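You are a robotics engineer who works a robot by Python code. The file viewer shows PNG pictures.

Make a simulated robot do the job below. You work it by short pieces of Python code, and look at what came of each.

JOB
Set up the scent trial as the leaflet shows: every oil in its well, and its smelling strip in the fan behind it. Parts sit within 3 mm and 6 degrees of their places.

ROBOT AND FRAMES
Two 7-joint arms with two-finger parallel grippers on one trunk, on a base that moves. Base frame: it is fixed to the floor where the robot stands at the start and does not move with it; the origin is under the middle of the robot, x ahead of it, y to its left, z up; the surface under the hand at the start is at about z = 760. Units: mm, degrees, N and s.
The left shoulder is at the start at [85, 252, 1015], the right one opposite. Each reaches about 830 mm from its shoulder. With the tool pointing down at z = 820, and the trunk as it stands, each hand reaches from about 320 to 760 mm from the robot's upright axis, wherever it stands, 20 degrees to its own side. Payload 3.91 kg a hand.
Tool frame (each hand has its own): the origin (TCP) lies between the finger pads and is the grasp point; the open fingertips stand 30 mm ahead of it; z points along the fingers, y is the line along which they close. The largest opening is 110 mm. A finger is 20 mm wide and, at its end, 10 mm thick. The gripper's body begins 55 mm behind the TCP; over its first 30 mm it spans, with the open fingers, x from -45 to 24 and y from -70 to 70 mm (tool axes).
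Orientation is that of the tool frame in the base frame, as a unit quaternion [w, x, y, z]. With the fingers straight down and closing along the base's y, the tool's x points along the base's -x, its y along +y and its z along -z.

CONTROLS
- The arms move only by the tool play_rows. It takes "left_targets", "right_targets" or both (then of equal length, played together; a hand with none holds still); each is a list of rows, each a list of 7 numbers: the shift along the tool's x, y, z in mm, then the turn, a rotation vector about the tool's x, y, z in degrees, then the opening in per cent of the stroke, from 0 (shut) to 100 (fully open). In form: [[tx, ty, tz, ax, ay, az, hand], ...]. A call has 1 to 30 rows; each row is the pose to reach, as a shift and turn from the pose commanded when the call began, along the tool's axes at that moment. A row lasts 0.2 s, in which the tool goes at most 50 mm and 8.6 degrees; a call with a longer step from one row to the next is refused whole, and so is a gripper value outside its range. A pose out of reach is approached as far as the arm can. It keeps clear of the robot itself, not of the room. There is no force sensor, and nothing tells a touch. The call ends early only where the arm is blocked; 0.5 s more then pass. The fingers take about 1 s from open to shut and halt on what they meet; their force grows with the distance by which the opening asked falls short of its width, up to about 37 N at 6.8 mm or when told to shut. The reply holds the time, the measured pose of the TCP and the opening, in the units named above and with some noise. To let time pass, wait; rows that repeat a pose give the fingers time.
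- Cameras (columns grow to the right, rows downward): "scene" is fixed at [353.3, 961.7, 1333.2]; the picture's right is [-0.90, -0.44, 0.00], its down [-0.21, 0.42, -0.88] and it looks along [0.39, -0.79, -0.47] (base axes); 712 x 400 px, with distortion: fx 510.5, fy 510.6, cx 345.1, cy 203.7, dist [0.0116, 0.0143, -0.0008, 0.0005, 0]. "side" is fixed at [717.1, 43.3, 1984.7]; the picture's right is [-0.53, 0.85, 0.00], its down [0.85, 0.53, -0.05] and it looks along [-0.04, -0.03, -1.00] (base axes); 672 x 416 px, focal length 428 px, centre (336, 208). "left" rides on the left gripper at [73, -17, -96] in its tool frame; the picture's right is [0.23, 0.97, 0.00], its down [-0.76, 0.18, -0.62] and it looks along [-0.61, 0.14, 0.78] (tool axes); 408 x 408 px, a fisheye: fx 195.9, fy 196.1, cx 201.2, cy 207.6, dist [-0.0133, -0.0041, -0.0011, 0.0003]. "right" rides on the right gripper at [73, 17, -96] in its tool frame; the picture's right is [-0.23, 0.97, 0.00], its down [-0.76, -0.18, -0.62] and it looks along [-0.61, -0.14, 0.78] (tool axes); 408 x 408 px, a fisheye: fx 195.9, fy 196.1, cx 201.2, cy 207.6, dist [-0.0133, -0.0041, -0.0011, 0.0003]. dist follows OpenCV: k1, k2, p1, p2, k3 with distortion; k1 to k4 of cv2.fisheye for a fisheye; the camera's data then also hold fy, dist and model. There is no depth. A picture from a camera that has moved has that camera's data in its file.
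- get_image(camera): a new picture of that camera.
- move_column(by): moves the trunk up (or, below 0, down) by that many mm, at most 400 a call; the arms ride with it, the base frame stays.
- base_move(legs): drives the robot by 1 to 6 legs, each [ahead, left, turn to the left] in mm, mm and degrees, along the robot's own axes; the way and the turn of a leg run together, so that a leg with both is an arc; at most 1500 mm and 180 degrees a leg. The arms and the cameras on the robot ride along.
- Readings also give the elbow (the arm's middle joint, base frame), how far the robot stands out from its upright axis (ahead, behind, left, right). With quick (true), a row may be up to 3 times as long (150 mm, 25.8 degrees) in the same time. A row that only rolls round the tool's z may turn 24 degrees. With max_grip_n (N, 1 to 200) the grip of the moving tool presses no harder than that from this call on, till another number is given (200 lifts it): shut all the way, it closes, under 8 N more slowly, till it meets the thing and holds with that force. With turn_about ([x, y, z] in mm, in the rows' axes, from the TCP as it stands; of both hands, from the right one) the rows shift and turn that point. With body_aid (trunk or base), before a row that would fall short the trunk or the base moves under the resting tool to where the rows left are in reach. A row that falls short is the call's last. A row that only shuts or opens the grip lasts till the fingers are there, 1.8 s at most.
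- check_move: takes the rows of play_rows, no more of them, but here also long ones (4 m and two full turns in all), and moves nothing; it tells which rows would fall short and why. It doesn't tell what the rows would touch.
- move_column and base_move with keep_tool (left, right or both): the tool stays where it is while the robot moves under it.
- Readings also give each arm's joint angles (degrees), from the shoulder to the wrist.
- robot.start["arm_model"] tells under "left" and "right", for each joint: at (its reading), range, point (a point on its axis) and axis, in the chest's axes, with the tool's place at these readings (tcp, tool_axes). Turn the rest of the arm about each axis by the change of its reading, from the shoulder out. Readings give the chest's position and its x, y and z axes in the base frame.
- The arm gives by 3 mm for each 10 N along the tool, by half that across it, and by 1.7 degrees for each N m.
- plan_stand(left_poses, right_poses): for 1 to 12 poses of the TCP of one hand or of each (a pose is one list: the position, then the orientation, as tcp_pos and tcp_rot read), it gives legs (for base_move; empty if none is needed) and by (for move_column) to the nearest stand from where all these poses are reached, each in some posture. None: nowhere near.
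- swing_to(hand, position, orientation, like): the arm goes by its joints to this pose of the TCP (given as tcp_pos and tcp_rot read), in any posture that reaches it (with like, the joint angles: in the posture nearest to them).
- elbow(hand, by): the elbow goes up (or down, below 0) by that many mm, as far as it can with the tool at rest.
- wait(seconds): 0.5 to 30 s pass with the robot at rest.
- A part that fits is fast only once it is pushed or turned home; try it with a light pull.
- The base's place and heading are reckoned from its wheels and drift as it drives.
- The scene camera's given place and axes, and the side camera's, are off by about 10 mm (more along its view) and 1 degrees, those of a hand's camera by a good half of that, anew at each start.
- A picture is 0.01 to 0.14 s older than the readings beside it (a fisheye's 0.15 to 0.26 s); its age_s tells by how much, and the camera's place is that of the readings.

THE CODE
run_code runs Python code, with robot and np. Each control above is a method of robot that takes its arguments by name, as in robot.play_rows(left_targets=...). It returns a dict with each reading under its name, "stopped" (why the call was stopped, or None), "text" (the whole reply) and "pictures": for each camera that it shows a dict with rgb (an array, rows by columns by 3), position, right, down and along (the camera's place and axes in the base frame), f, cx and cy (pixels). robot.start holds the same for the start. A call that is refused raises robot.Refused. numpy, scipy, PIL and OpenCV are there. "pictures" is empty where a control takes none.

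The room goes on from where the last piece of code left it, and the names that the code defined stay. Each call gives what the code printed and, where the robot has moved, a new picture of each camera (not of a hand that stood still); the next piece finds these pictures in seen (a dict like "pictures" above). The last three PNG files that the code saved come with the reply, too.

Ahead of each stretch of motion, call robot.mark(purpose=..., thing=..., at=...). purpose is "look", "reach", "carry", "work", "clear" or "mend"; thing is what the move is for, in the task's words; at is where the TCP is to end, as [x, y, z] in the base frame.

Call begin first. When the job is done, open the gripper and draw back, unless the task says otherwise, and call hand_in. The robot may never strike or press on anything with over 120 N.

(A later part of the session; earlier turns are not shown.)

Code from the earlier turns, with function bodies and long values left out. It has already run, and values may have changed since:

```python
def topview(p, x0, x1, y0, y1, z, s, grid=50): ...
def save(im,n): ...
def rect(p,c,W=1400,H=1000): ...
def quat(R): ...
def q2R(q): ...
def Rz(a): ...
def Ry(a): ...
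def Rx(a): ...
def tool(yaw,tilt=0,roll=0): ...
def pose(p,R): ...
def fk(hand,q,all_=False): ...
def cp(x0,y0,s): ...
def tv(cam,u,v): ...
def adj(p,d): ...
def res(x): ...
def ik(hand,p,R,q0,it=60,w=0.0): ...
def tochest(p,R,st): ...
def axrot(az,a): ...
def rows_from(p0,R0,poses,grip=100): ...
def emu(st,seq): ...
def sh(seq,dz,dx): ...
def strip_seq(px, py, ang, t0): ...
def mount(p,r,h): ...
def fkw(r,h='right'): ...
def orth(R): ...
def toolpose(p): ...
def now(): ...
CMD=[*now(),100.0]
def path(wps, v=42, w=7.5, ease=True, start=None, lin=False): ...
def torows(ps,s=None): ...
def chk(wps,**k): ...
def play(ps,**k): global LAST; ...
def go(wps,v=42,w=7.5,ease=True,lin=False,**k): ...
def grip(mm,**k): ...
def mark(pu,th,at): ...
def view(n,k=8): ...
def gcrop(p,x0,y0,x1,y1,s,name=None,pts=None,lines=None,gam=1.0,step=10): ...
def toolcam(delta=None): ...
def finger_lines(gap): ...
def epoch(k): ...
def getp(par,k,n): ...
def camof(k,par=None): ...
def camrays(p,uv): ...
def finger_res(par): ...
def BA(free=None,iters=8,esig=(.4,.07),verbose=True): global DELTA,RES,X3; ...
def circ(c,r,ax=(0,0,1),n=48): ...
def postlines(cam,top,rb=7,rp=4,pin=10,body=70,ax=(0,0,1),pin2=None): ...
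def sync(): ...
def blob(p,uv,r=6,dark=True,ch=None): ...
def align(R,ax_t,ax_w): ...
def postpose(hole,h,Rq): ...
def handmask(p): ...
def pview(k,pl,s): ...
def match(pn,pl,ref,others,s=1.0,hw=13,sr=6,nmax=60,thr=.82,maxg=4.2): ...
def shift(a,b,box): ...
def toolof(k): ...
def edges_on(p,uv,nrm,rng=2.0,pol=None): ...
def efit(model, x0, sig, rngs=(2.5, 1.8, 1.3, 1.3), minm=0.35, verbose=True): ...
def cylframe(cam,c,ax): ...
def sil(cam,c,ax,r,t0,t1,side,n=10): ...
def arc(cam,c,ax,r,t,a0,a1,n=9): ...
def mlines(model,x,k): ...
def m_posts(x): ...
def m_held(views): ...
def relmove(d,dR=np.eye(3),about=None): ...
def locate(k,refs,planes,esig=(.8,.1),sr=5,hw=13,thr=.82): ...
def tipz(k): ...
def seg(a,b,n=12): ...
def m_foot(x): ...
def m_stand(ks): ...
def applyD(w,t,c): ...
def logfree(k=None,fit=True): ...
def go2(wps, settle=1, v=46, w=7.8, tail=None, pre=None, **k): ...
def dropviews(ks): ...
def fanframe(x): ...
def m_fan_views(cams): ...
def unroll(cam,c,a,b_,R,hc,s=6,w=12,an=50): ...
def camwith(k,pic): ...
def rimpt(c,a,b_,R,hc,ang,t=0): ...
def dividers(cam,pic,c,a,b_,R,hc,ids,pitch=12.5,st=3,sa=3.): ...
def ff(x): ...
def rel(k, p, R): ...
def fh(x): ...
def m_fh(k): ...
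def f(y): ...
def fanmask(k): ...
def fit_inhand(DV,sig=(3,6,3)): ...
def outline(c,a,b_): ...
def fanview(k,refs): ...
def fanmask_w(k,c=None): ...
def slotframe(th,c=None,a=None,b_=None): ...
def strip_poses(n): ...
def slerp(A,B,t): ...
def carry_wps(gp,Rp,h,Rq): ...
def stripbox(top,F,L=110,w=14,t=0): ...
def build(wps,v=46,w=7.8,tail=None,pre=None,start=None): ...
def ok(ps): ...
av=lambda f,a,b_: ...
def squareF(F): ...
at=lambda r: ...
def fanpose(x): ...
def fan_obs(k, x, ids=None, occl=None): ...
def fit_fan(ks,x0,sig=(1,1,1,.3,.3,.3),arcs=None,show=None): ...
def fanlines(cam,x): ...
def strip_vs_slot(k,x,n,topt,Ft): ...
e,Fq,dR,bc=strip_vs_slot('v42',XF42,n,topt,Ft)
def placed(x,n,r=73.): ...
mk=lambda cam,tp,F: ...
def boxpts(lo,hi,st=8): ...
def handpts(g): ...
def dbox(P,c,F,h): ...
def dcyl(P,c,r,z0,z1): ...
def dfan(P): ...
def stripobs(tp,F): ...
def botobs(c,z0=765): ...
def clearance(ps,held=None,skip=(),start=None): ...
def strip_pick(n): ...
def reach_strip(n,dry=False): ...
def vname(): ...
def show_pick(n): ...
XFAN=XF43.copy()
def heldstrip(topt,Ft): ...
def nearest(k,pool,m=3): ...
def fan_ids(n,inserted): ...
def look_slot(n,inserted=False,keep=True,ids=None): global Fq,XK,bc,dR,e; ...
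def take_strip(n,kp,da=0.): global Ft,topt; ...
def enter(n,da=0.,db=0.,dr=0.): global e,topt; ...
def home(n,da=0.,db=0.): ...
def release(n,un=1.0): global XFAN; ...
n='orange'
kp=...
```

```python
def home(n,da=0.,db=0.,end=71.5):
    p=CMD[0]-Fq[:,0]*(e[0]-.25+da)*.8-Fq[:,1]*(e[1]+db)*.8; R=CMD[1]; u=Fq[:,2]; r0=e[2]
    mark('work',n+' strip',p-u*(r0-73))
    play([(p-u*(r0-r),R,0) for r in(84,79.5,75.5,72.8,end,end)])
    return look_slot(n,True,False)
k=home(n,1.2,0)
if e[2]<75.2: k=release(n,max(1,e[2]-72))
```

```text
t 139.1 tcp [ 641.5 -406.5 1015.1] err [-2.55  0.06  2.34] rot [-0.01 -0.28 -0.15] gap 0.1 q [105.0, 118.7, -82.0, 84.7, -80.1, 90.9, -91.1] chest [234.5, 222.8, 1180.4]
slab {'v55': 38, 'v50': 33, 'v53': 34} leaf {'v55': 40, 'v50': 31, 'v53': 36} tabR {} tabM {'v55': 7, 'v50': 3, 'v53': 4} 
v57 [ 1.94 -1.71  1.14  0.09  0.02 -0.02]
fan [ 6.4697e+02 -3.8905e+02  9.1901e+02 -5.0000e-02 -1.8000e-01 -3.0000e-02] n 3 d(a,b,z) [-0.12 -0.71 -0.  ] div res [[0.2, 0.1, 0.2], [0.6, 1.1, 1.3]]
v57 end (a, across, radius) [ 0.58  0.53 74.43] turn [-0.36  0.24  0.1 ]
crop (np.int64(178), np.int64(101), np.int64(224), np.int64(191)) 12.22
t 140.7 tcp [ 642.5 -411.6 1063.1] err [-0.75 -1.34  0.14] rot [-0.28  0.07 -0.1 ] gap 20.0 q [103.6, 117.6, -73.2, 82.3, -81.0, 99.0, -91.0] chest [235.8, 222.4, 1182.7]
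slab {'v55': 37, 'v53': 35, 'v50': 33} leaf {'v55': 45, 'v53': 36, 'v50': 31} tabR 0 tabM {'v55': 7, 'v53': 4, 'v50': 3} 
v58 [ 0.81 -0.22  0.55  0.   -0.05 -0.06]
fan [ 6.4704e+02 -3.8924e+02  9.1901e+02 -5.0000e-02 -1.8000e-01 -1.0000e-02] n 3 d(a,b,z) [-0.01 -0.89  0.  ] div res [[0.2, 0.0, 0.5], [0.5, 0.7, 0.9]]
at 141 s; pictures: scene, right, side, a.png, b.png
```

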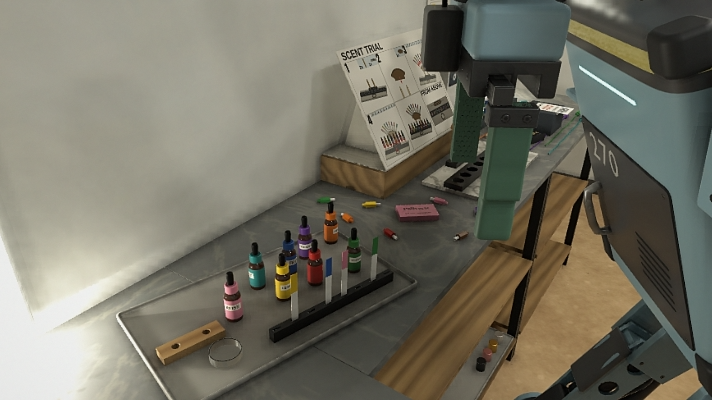

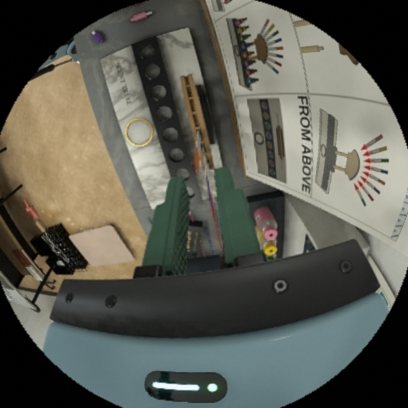

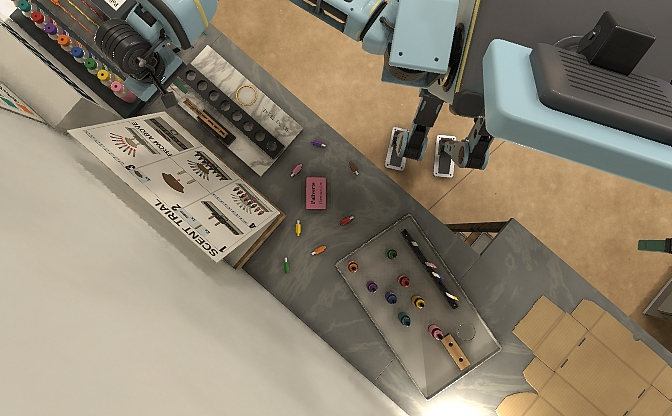

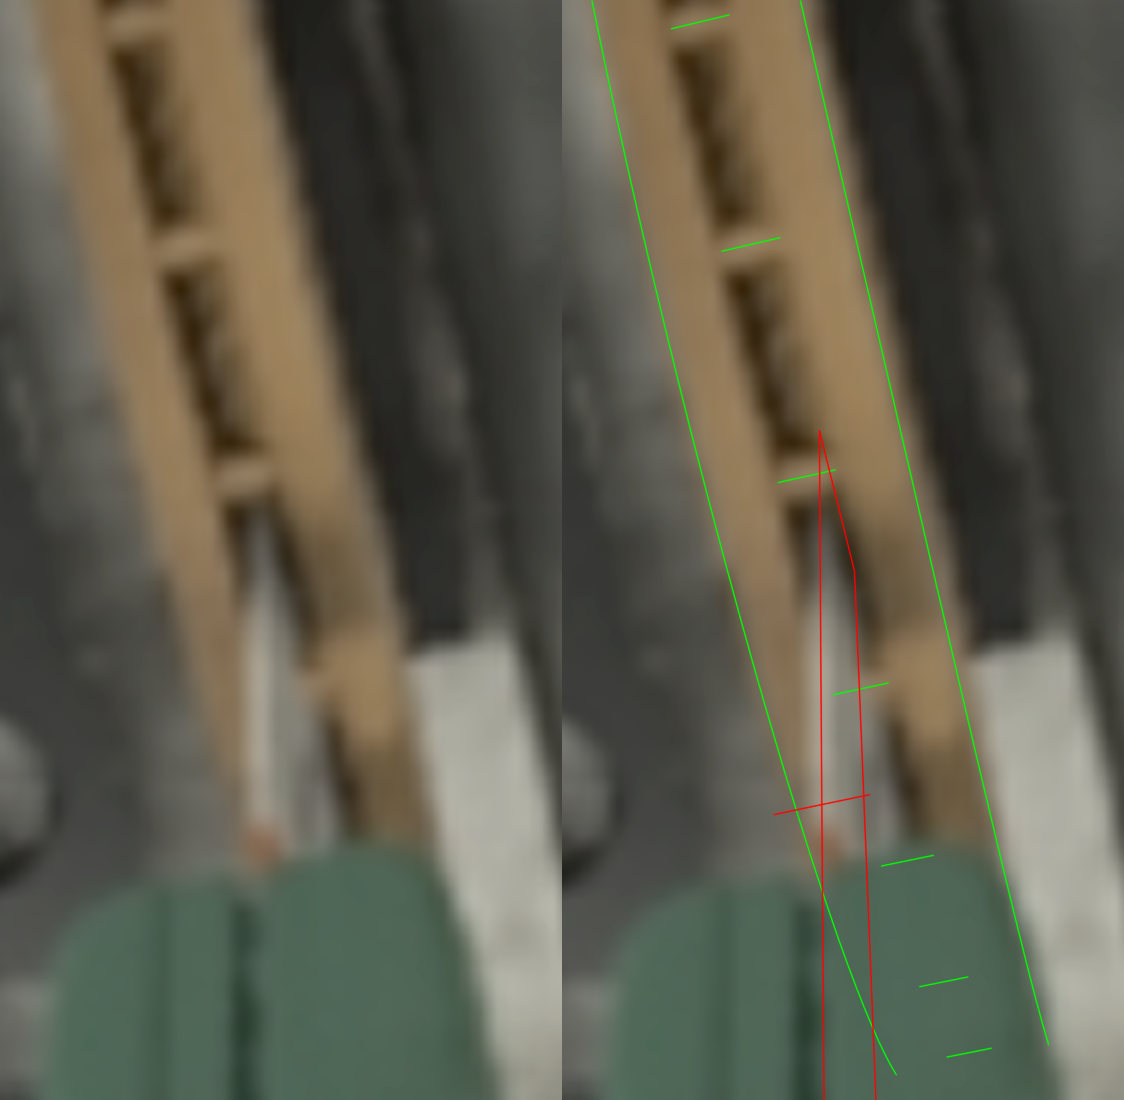

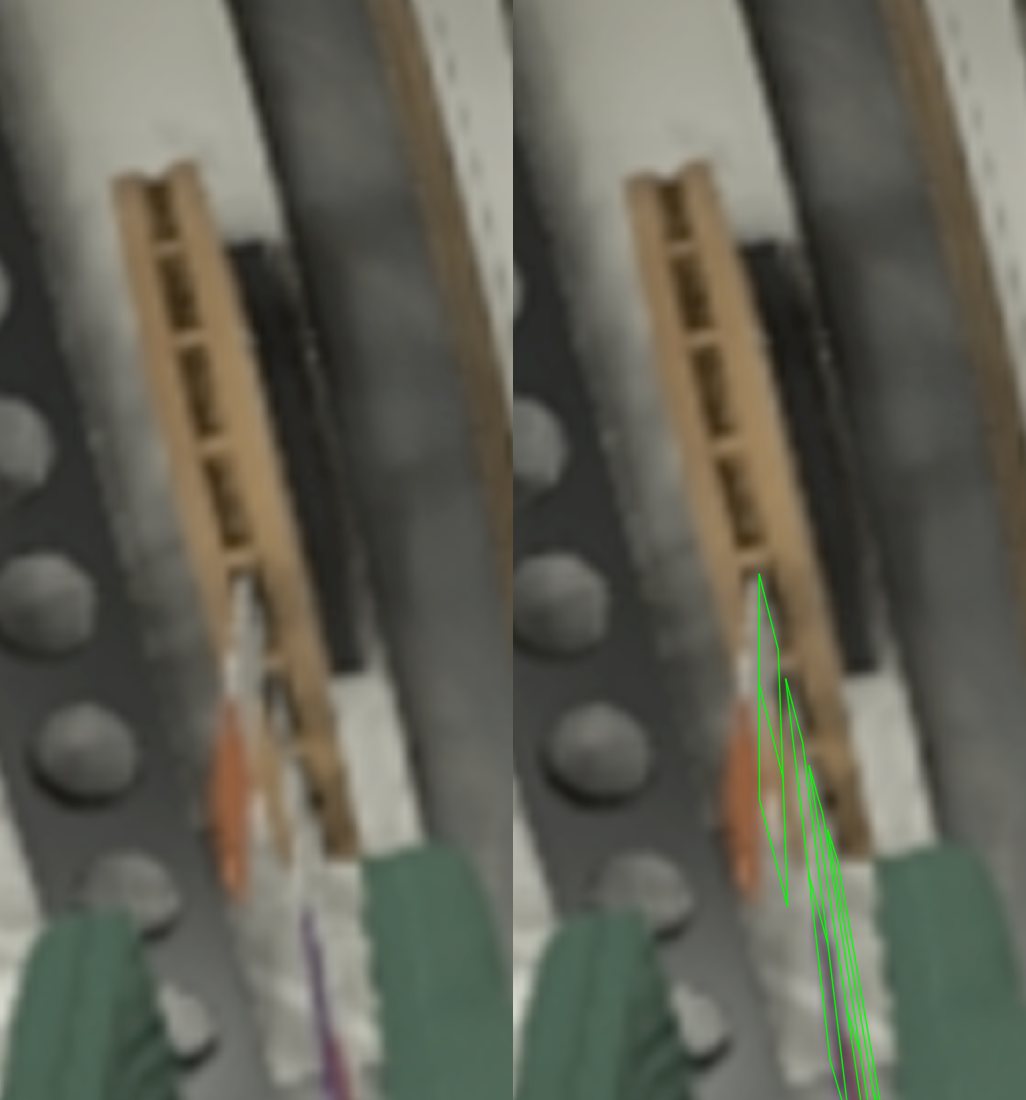

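```python
n='blue'
if reach_strip(n): kp=show_pick(n)
```

```text
22 {'s_blue': 4.4, 's_pink': 15.9, 's_orange': 25.5, 's_violet': 42.5, 's_yellow': 50.8}
t 145.5 tcp [681.8 347.6 884.5] err [-0.95 -1.9   1.48] rot [-0.27  0.12  0.12] gap 16.3 q [96.6, 18.9, -85.3, 89.6, -105.3, 89.5, 27.0] chest [234.2, 222.5, 1183.4]
chain fix [-0.02  0.02  0.01] [-0.3 -0.2 -0.2] left [-0.7 -1.7  1.7]
v59 hand vs plan [-0.07 -2.12  1.48]
at 145 s; pictures: scene, right, side, a.png
```

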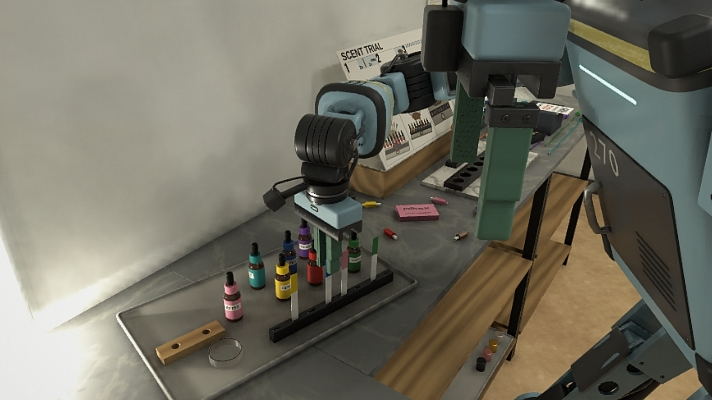

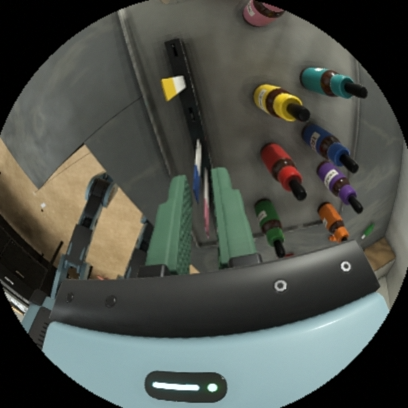

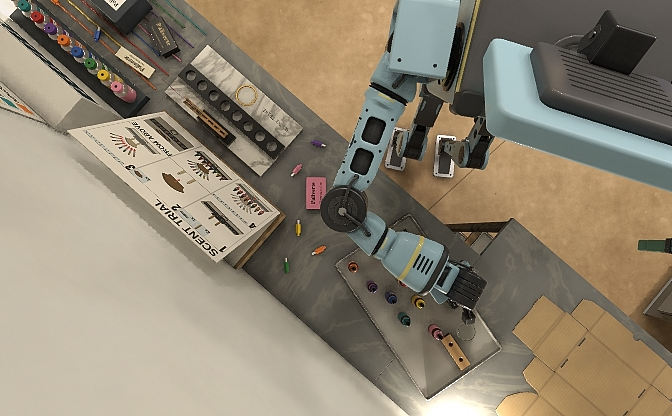

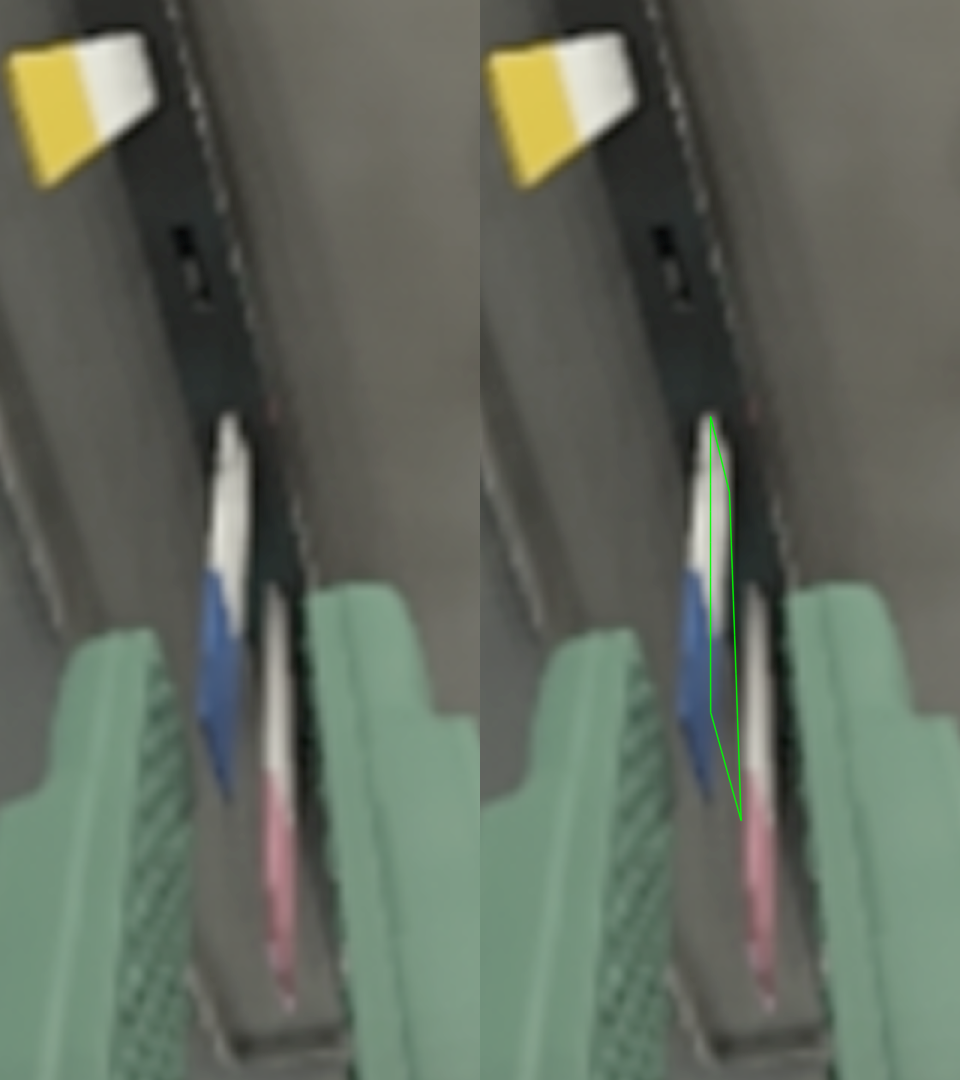

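```python
if take_strip(n,kp,-.3): logfree(); kh=look_slot(n)
```

```text
24 {'held/fan': 7.0, 'held/s_orange': 7.5, 'held/s_pink': 9.1, 's_pink': 16.2, 's_orange': 21.9}
t 146.4 tcp [680.6 347.6 883.7] err [-1.69 -1.74  0.93] rot [-0.01 -0.24  0.12] gap 0.0 q [96.6, 19.0, -85.4, 90.0, -105.7, 89.2, 27.4] chest [234.1, 222.5, 1183.4]
t 151.7 tcp [ 649.9 -368.9 1045.6] err [-0.69 -1.67  1.54] rot [-0.   -0.17 -0.15] gap 0.0 q [104.4, 118.1, -75.8, 98.6, -91.3, 97.0, -77.1] chest [234.9, 221.7, 1181.2]
chain fix [-0.01 -0.   -0.01] [-0.2 -0.2  0.1] left [-0.5 -1.5  1.4]
slab {'v55': 31, 'v58': 28, 'v50': 28} leaf {'v55': 45, 'v58': 47, 'v50': 30} tabR {'v50': 1} tabM {'v55': 5, 'v58': 5, 'v50': 3} 
v60 [ 0.29 -1.11 -0.23  0.   -0.03  0.06]
fan [ 6.4682e+02 -3.8976e+02  9.1903e+02 -5.0000e-02 -1.9000e-01 -4.0000e-02] n 3 d(a,b,z) [-0.14 -1.44  0.02] div res [[0.5, -0.2, 0.5], [0.8, 1.1, 1.1]]
v60 end (a, across, radius) [  0.75  -1.42 102.12] turn [-0.04  0.17  0.07]
crop (np.int64(177), np.int64(98), np.int64(223), np.int64(188)) 12.22
at 152 s; pictures: scene, right, side, a.png
```

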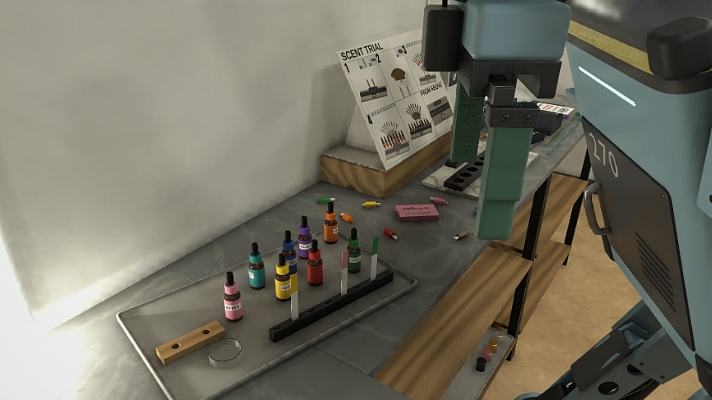

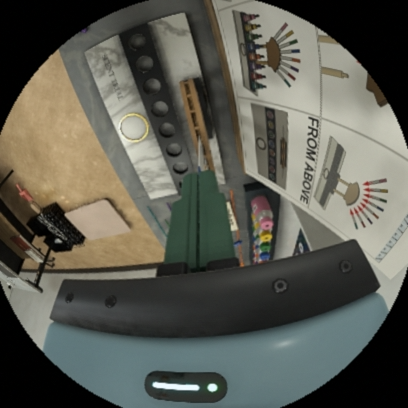

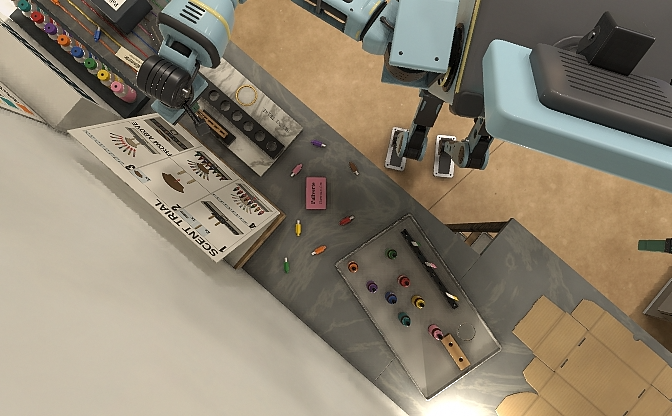

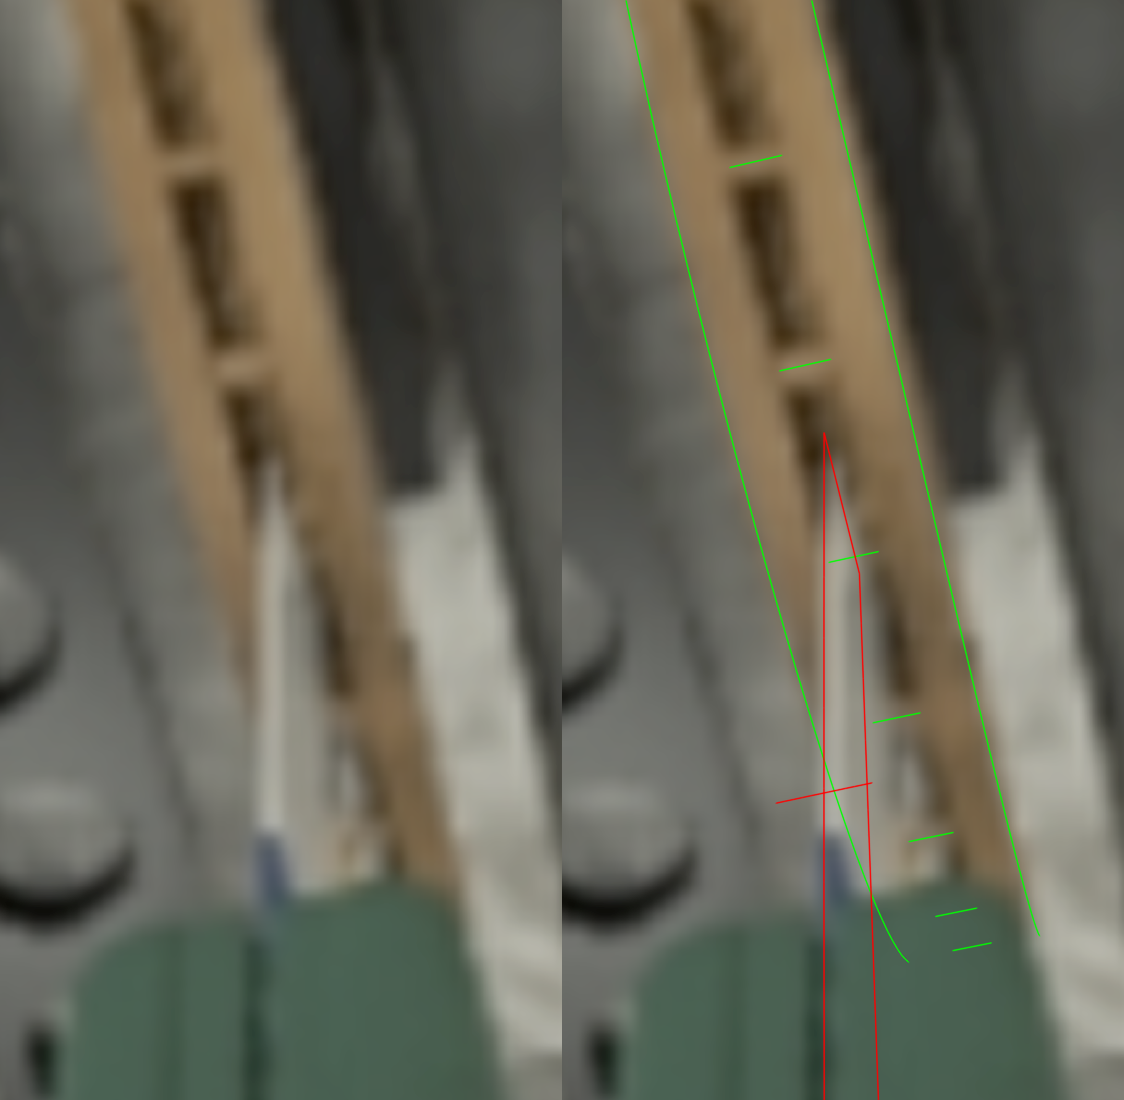

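```python
k=enter(n,.8,-.9,.2)
```

```text
t 153.2 tcp [ 649.  -367.4 1030. ] err [-0.58 -1.04  0.33] rot [ 0.18 -0.29 -0.09] gap 0.0 q [104.1, 118.4, -78.2, 99.4, -91.4, 94.4, -76.4] chest [234.9, 221.6, 1181.2]
slab {'v60': 39, 'v55': 29, 'v58': 24} leaf {'v60': 47, 'v55': 43, 'v58': 45} tabR {'v55': 1} tabM {'v60': 3, 'v55': 3, 'v58': 3} 
v61 [ 0.9  -0.86  0.13 -0.13 -0.02 -0.05]
fan [ 6.4666e+02 -3.9036e+02  9.1903e+02 -5.0000e-02 -1.9000e-01 -2.0000e-02] n 2 d(a,b,z) [-0.19 -2.06  0.02] div res [[0.4, 0.4], [0.8, 1.0]]
v61 end (a, across, radius) [-5.000e-02  1.420e+00  8.758e+01] turn [-0.06  0.1   0.08]
crop (np.int64(177), np.int64(99), np.int64(223), np.int64(189)) 12.22
at 153 s; pictures: scene, right, side, a.png
```

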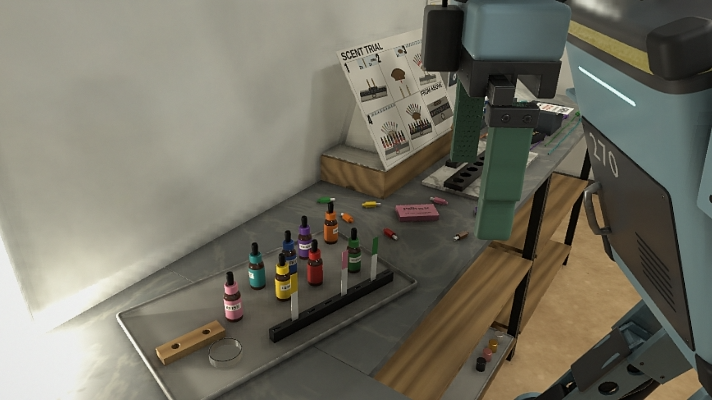

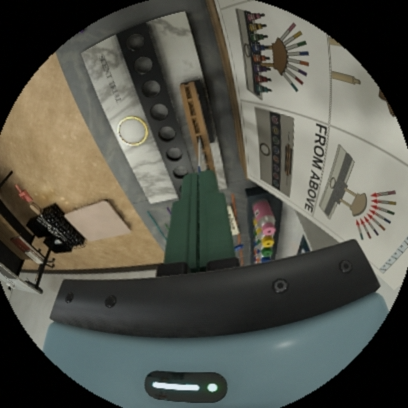

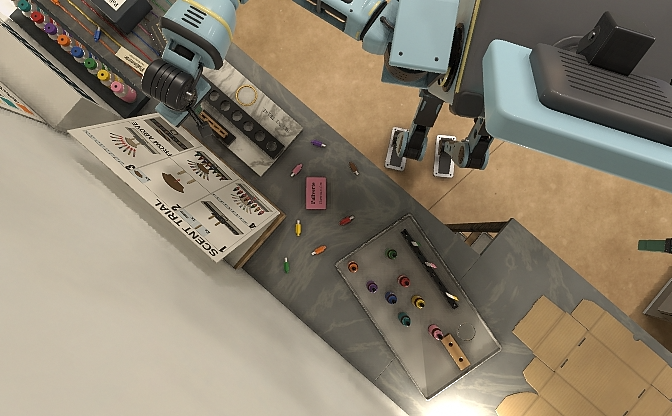

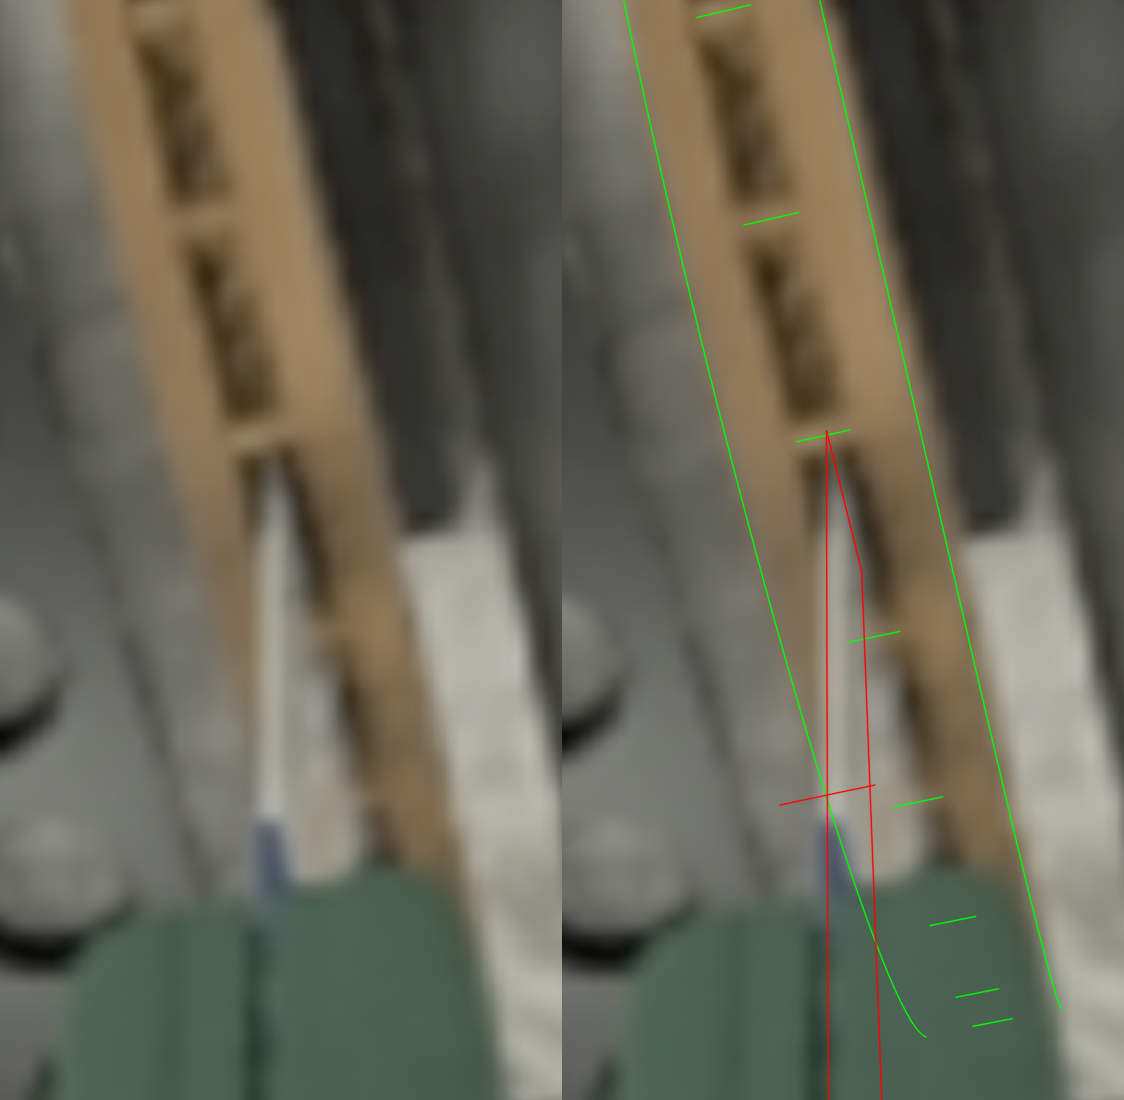

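```python
k=home(n,.7,-.7)
if e[2]<75.2: k=release(n,max(1,e[2]-72))
```

```text
t 154.5 tcp [ 648.2 -368.6 1016.1] err [-0.72 -0.01  2.39] rot [-0.02 -0.39 -0.19] gap 0.0 q [103.7, 118.7, -80.5, 99.6, -91.7, 91.6, -76.4] chest [234.6, 222.0, 1181.3]
slab {'v60': 36, 'v55': 33, 'v58': 29} leaf {'v60': 47, 'v55': 46, 'v58': 47} tabR {'v55': 1} tabM {'v60': 2, 'v55': 2, 'v58': 2} 
v62 [ 0.47 -1.01  0.29 -0.05 -0.09  0.02]
fan [ 6.4635e+02 -3.9058e+02  9.1903e+02 -5.0000e-02 -2.0000e-01 -4.0000e-02] n 2 d(a,b,z) [-0.46 -2.33  0.02] div res [[0.4, 0.4], [0.9, 1.2]]
v62 end (a, across, radius) [-0.19  1.59 73.68] turn [0.03 0.27 0.11]
crop (np.int64(177), np.int64(99), np.int64(223), np.int64(189)) 12.22
t 156.2 tcp [ 649.5 -365.5 1062.2] err [ 0.01 -0.71 -1.  ] rot [ 0.01  0.07 -0.15] gap 19.6 q [104.5, 117.6, -73.5, 98.6, -91.1, 100.1, -76.7] chest [233.0, 222.5, 1183.3]
slab {'v60': 38, 'v55': 34, 'v58': 29} leaf {'v60': 44, 'v55': 43, 'v58': 46} tabR 0 tabM {'v60': 4, 'v55': 5, 'v58': 4} 
v63 [-0.08 -1.05  0.16  0.03 -0.04  0.02]
fan [ 6.4674e+02 -3.9039e+02  9.1903e+02 -5.0000e-02 -1.7000e-01 -0.0000e+00] n 2 d(a,b,z) [-0.11 -2.07  0.02] div res [[0.6, 0.4], [0.8, 0.8]]
at 156 s; pictures: scene, right, side, a.png, b.png
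```

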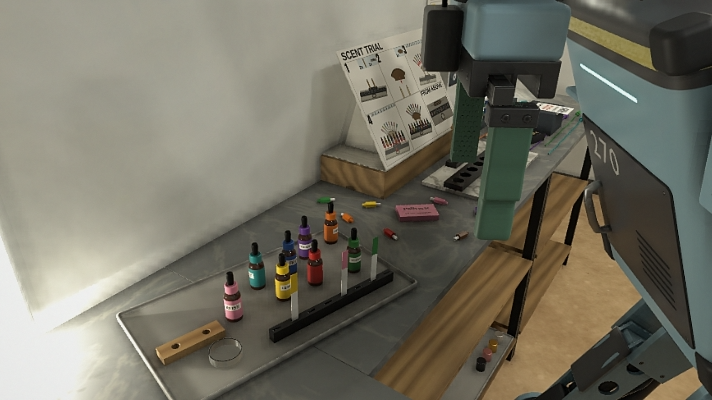

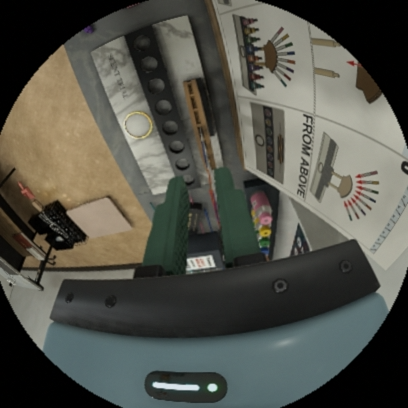

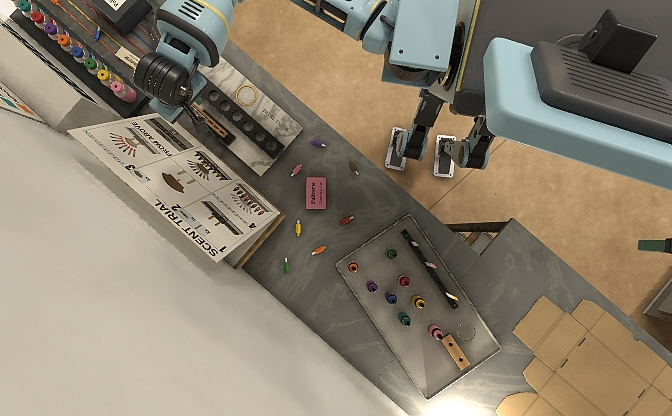

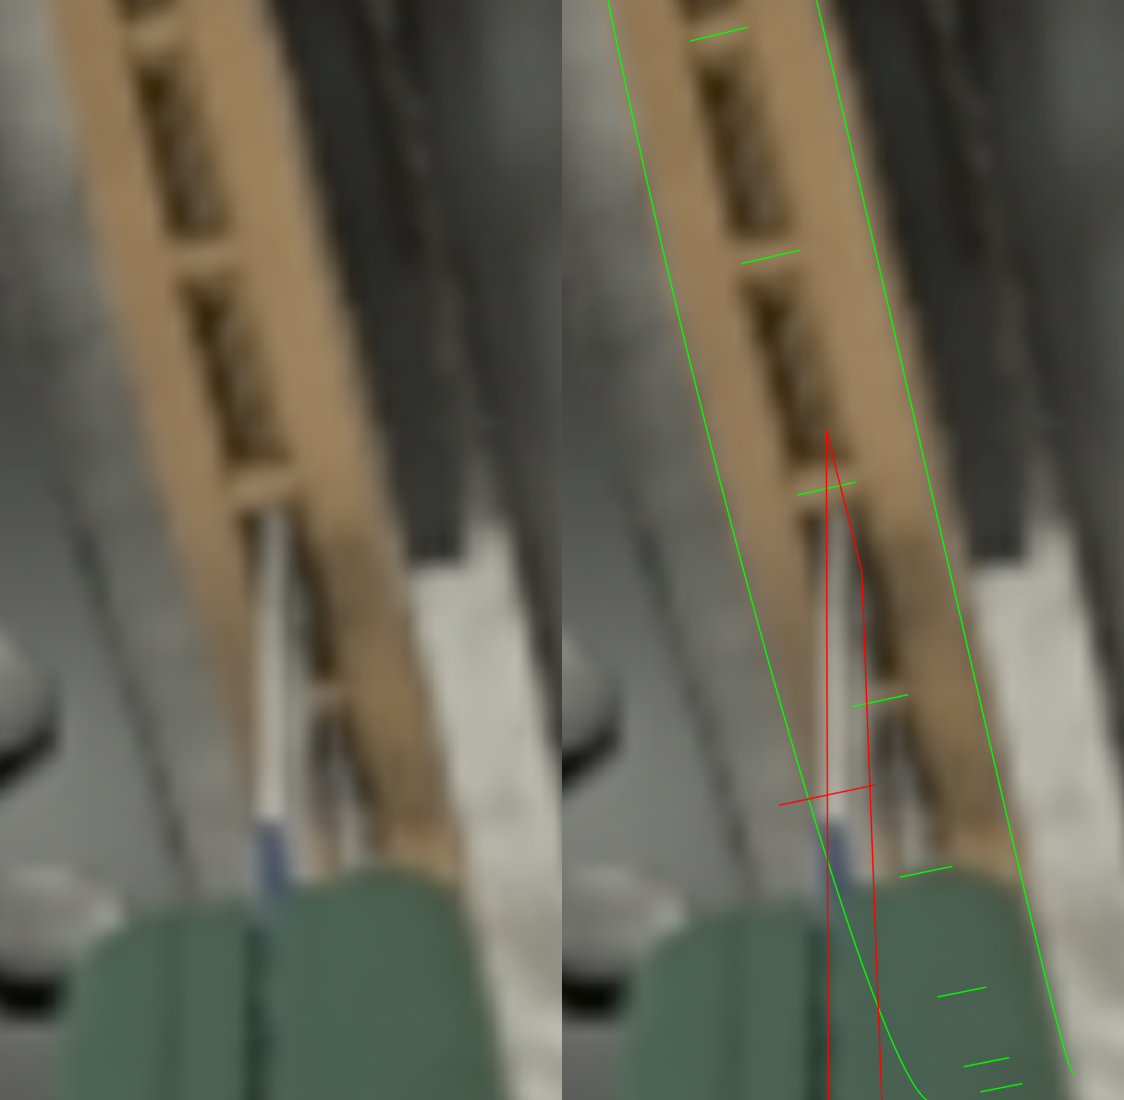

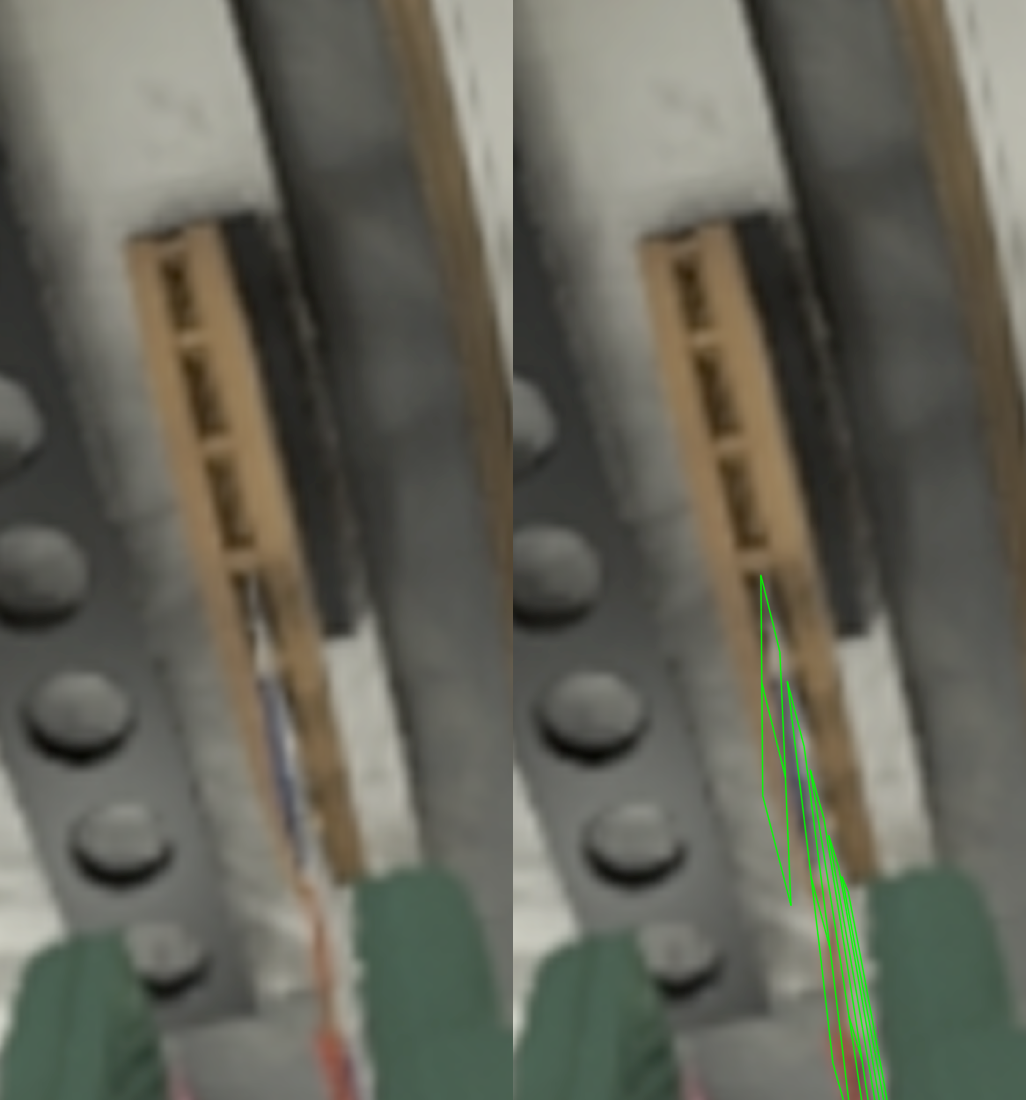

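```python
XFAN[0],XFAN[1]=646.8,-389.8
n='green'
if reach_strip(n): kp=show_pick(n)
```

```text
19 {'s_green': 4.4, 's_blue': 28.0, 'b_green': 39.4, 's_orange': 41.1, 's_pink': 50.1}
t 160.6 tcp [640.5 255.2 883.4] err [ 1.   -0.27  0.45] rot [-0.04 -0.39  0.05] gap 15.6 q [90.8, 36.4, -83.1, 115.6, -111.3, 88.6, 34.7] chest [233.1, 222.5, 1182.9]
chain fix [-0.   -0.04  0.01] [ 0.2 -0.1  0.1] left [ 0.8 -0.2  0.4]
v64 hand vs plan [1.02 0.17 0.45]
at 161 s; pictures: scene, right, side, a.png
```

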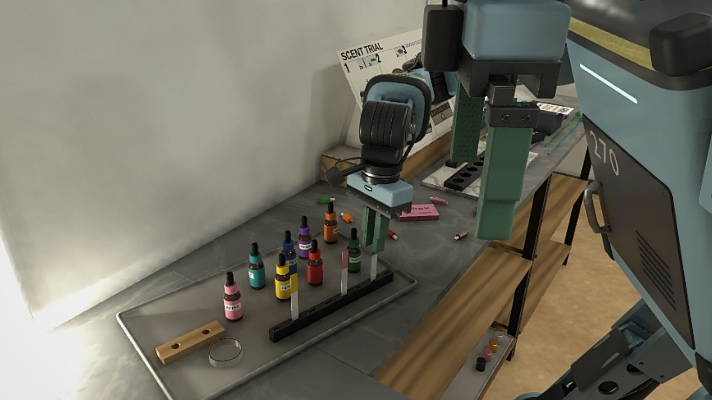

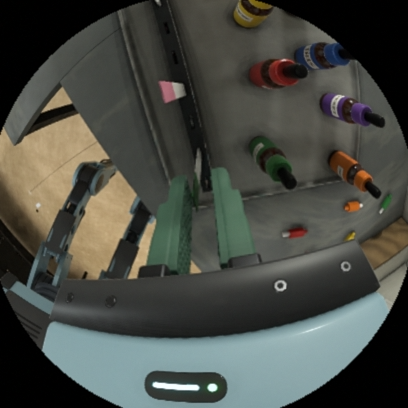

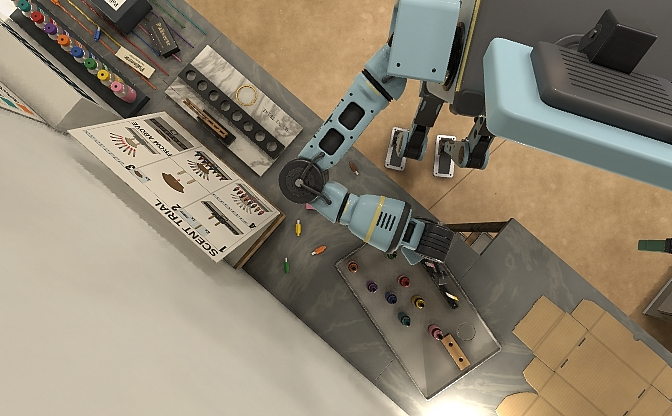

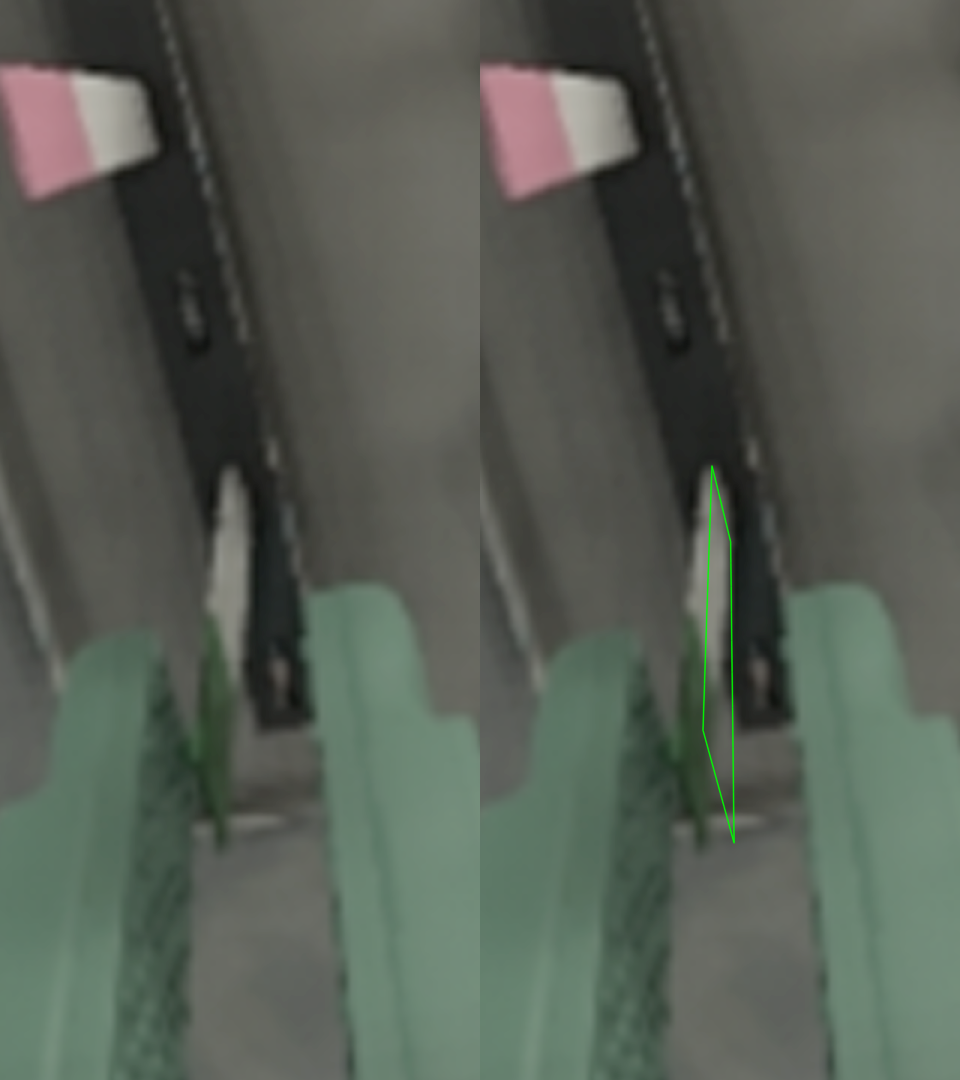

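```python
if take_strip(n,kp,-.3): logfree(); kh=look_slot(n)
```

```text
20 {'held/fan': 6.5, 'held/s_blue': 7.2, 's_blue': 24.0, 'held/s_orange': 26.6, 'held/s_violet': 44.9}
t 161.3 tcp [638.6 257.1 882.4] err [ 0.07  1.17 -0.6 ] rot [ 0.   -0.29  0.01] gap 0.1 q [90.8, 36.2, -83.2, 115.7, -111.3, 88.8, 35.1] chest [233.2, 222.5, 1182.9]
t 165.8 tcp [ 658.3 -323.1 1033.8] err [0.24 0.7  0.29] rot [0.09 0.09 0.02] gap 0.1 q [100.6, 115.3, -75.8, 108.8, -96.6, 97.4, -64.5] chest [233.1, 222.4, 1183.3]
chain fix [-0. -0.  0.] [-0.   0.   0.1] left [0.3 0.7 0.2]
slab {'v60': 33, 'v63': 31, 'v55': 21} leaf {'v60': 41, 'v63': 42, 'v55': 40} tabR {'v55': 1} tabM {'v60': 3, 'v63': 3, 'v55': 2} 
v65 [-0.26 -1.75  0.63 -0.05 -0.1  -0.1 ]
fan [ 6.4684e+02 -3.9085e+02  9.1904e+02 -4.0000e-02 -1.8000e-01 -1.0000e-02] n 2 d(a,b,z) [ 0.22 -1.03  0.03] div res [[0.3, 0.5], [1.1, 0.6]]
v65 end (a, across, radius) [ -0.11  -0.21 101.86] turn [-0.04 -0.02  0.07]
crop (np.int64(179), np.int64(107), np.int64(225), np.int64(197)) 12.22
at 166 s; pictures: scene, right, side, a.png
```

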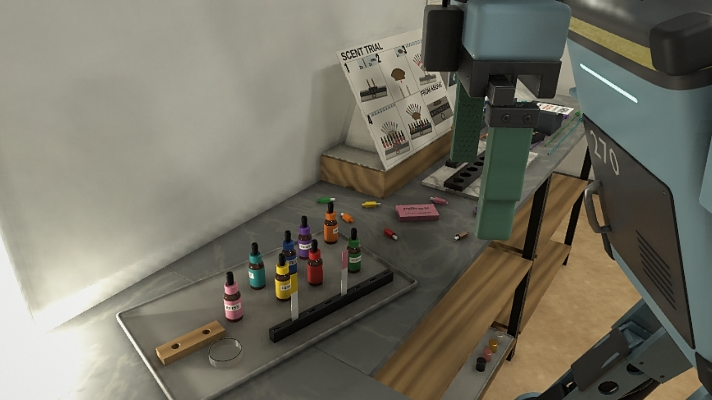

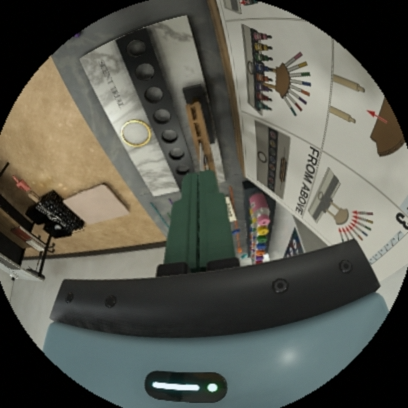

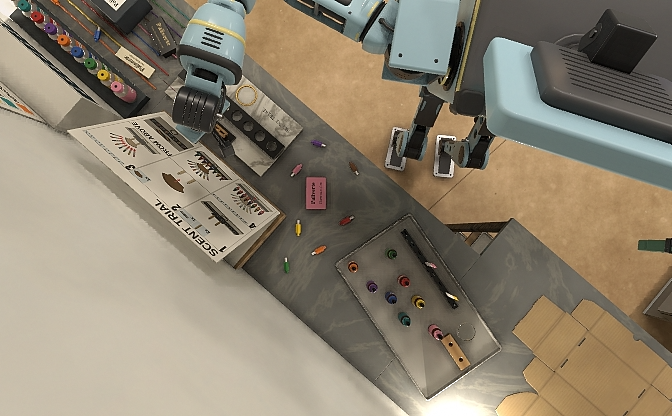

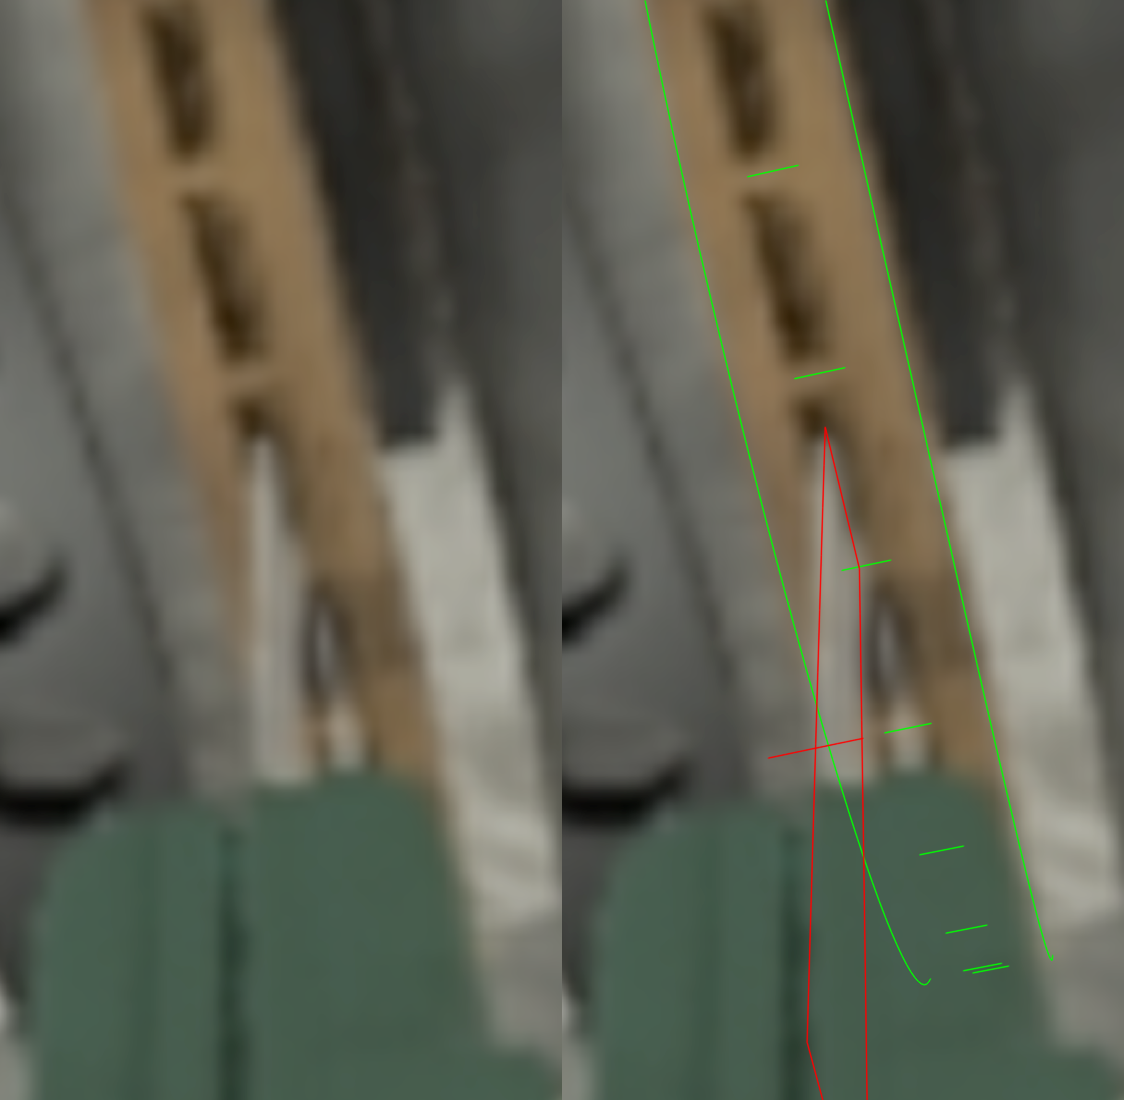

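```python
k=enter(n,.1,-.4,.2)
```

```text
t 167.3 tcp [ 657.2 -327.2 1020.7] err [-0.49  0.26  0.77] rot [ 0.14  0.04 -0.17] gap 0.1 q [100.0, 115.8, -77.8, 108.6, -97.2, 94.7, -64.7] chest [233.1, 222.4, 1183.3]
slab {'v65': 40, 'v60': 36, 'v63': 33} leaf {'v65': 47, 'v60': 45, 'v63': 47} tabR {} tabM {'v65': 3, 'v60': 2, 'v63': 2} 
v66 [ 0.04 -1.34 -0.2  -0.08 -0.04  0.07]
fan [ 6.4687e+02 -3.9083e+02  9.1904e+02 -4.0000e-02 -1.7000e-01 -0.0000e+00] n 1 d(a,b,z) [ 0.25 -1.01  0.03] div res [[0.9], [1.2]]
v66 end (a, across, radius) [-0.21 -0.12 87.74] turn [-0.01 -0.02  0.03]
crop (np.int64(179), np.int64(107), np.int64(225), np.int64(197)) 12.22
at 167 s; pictures: scene, right, side, a.png
```

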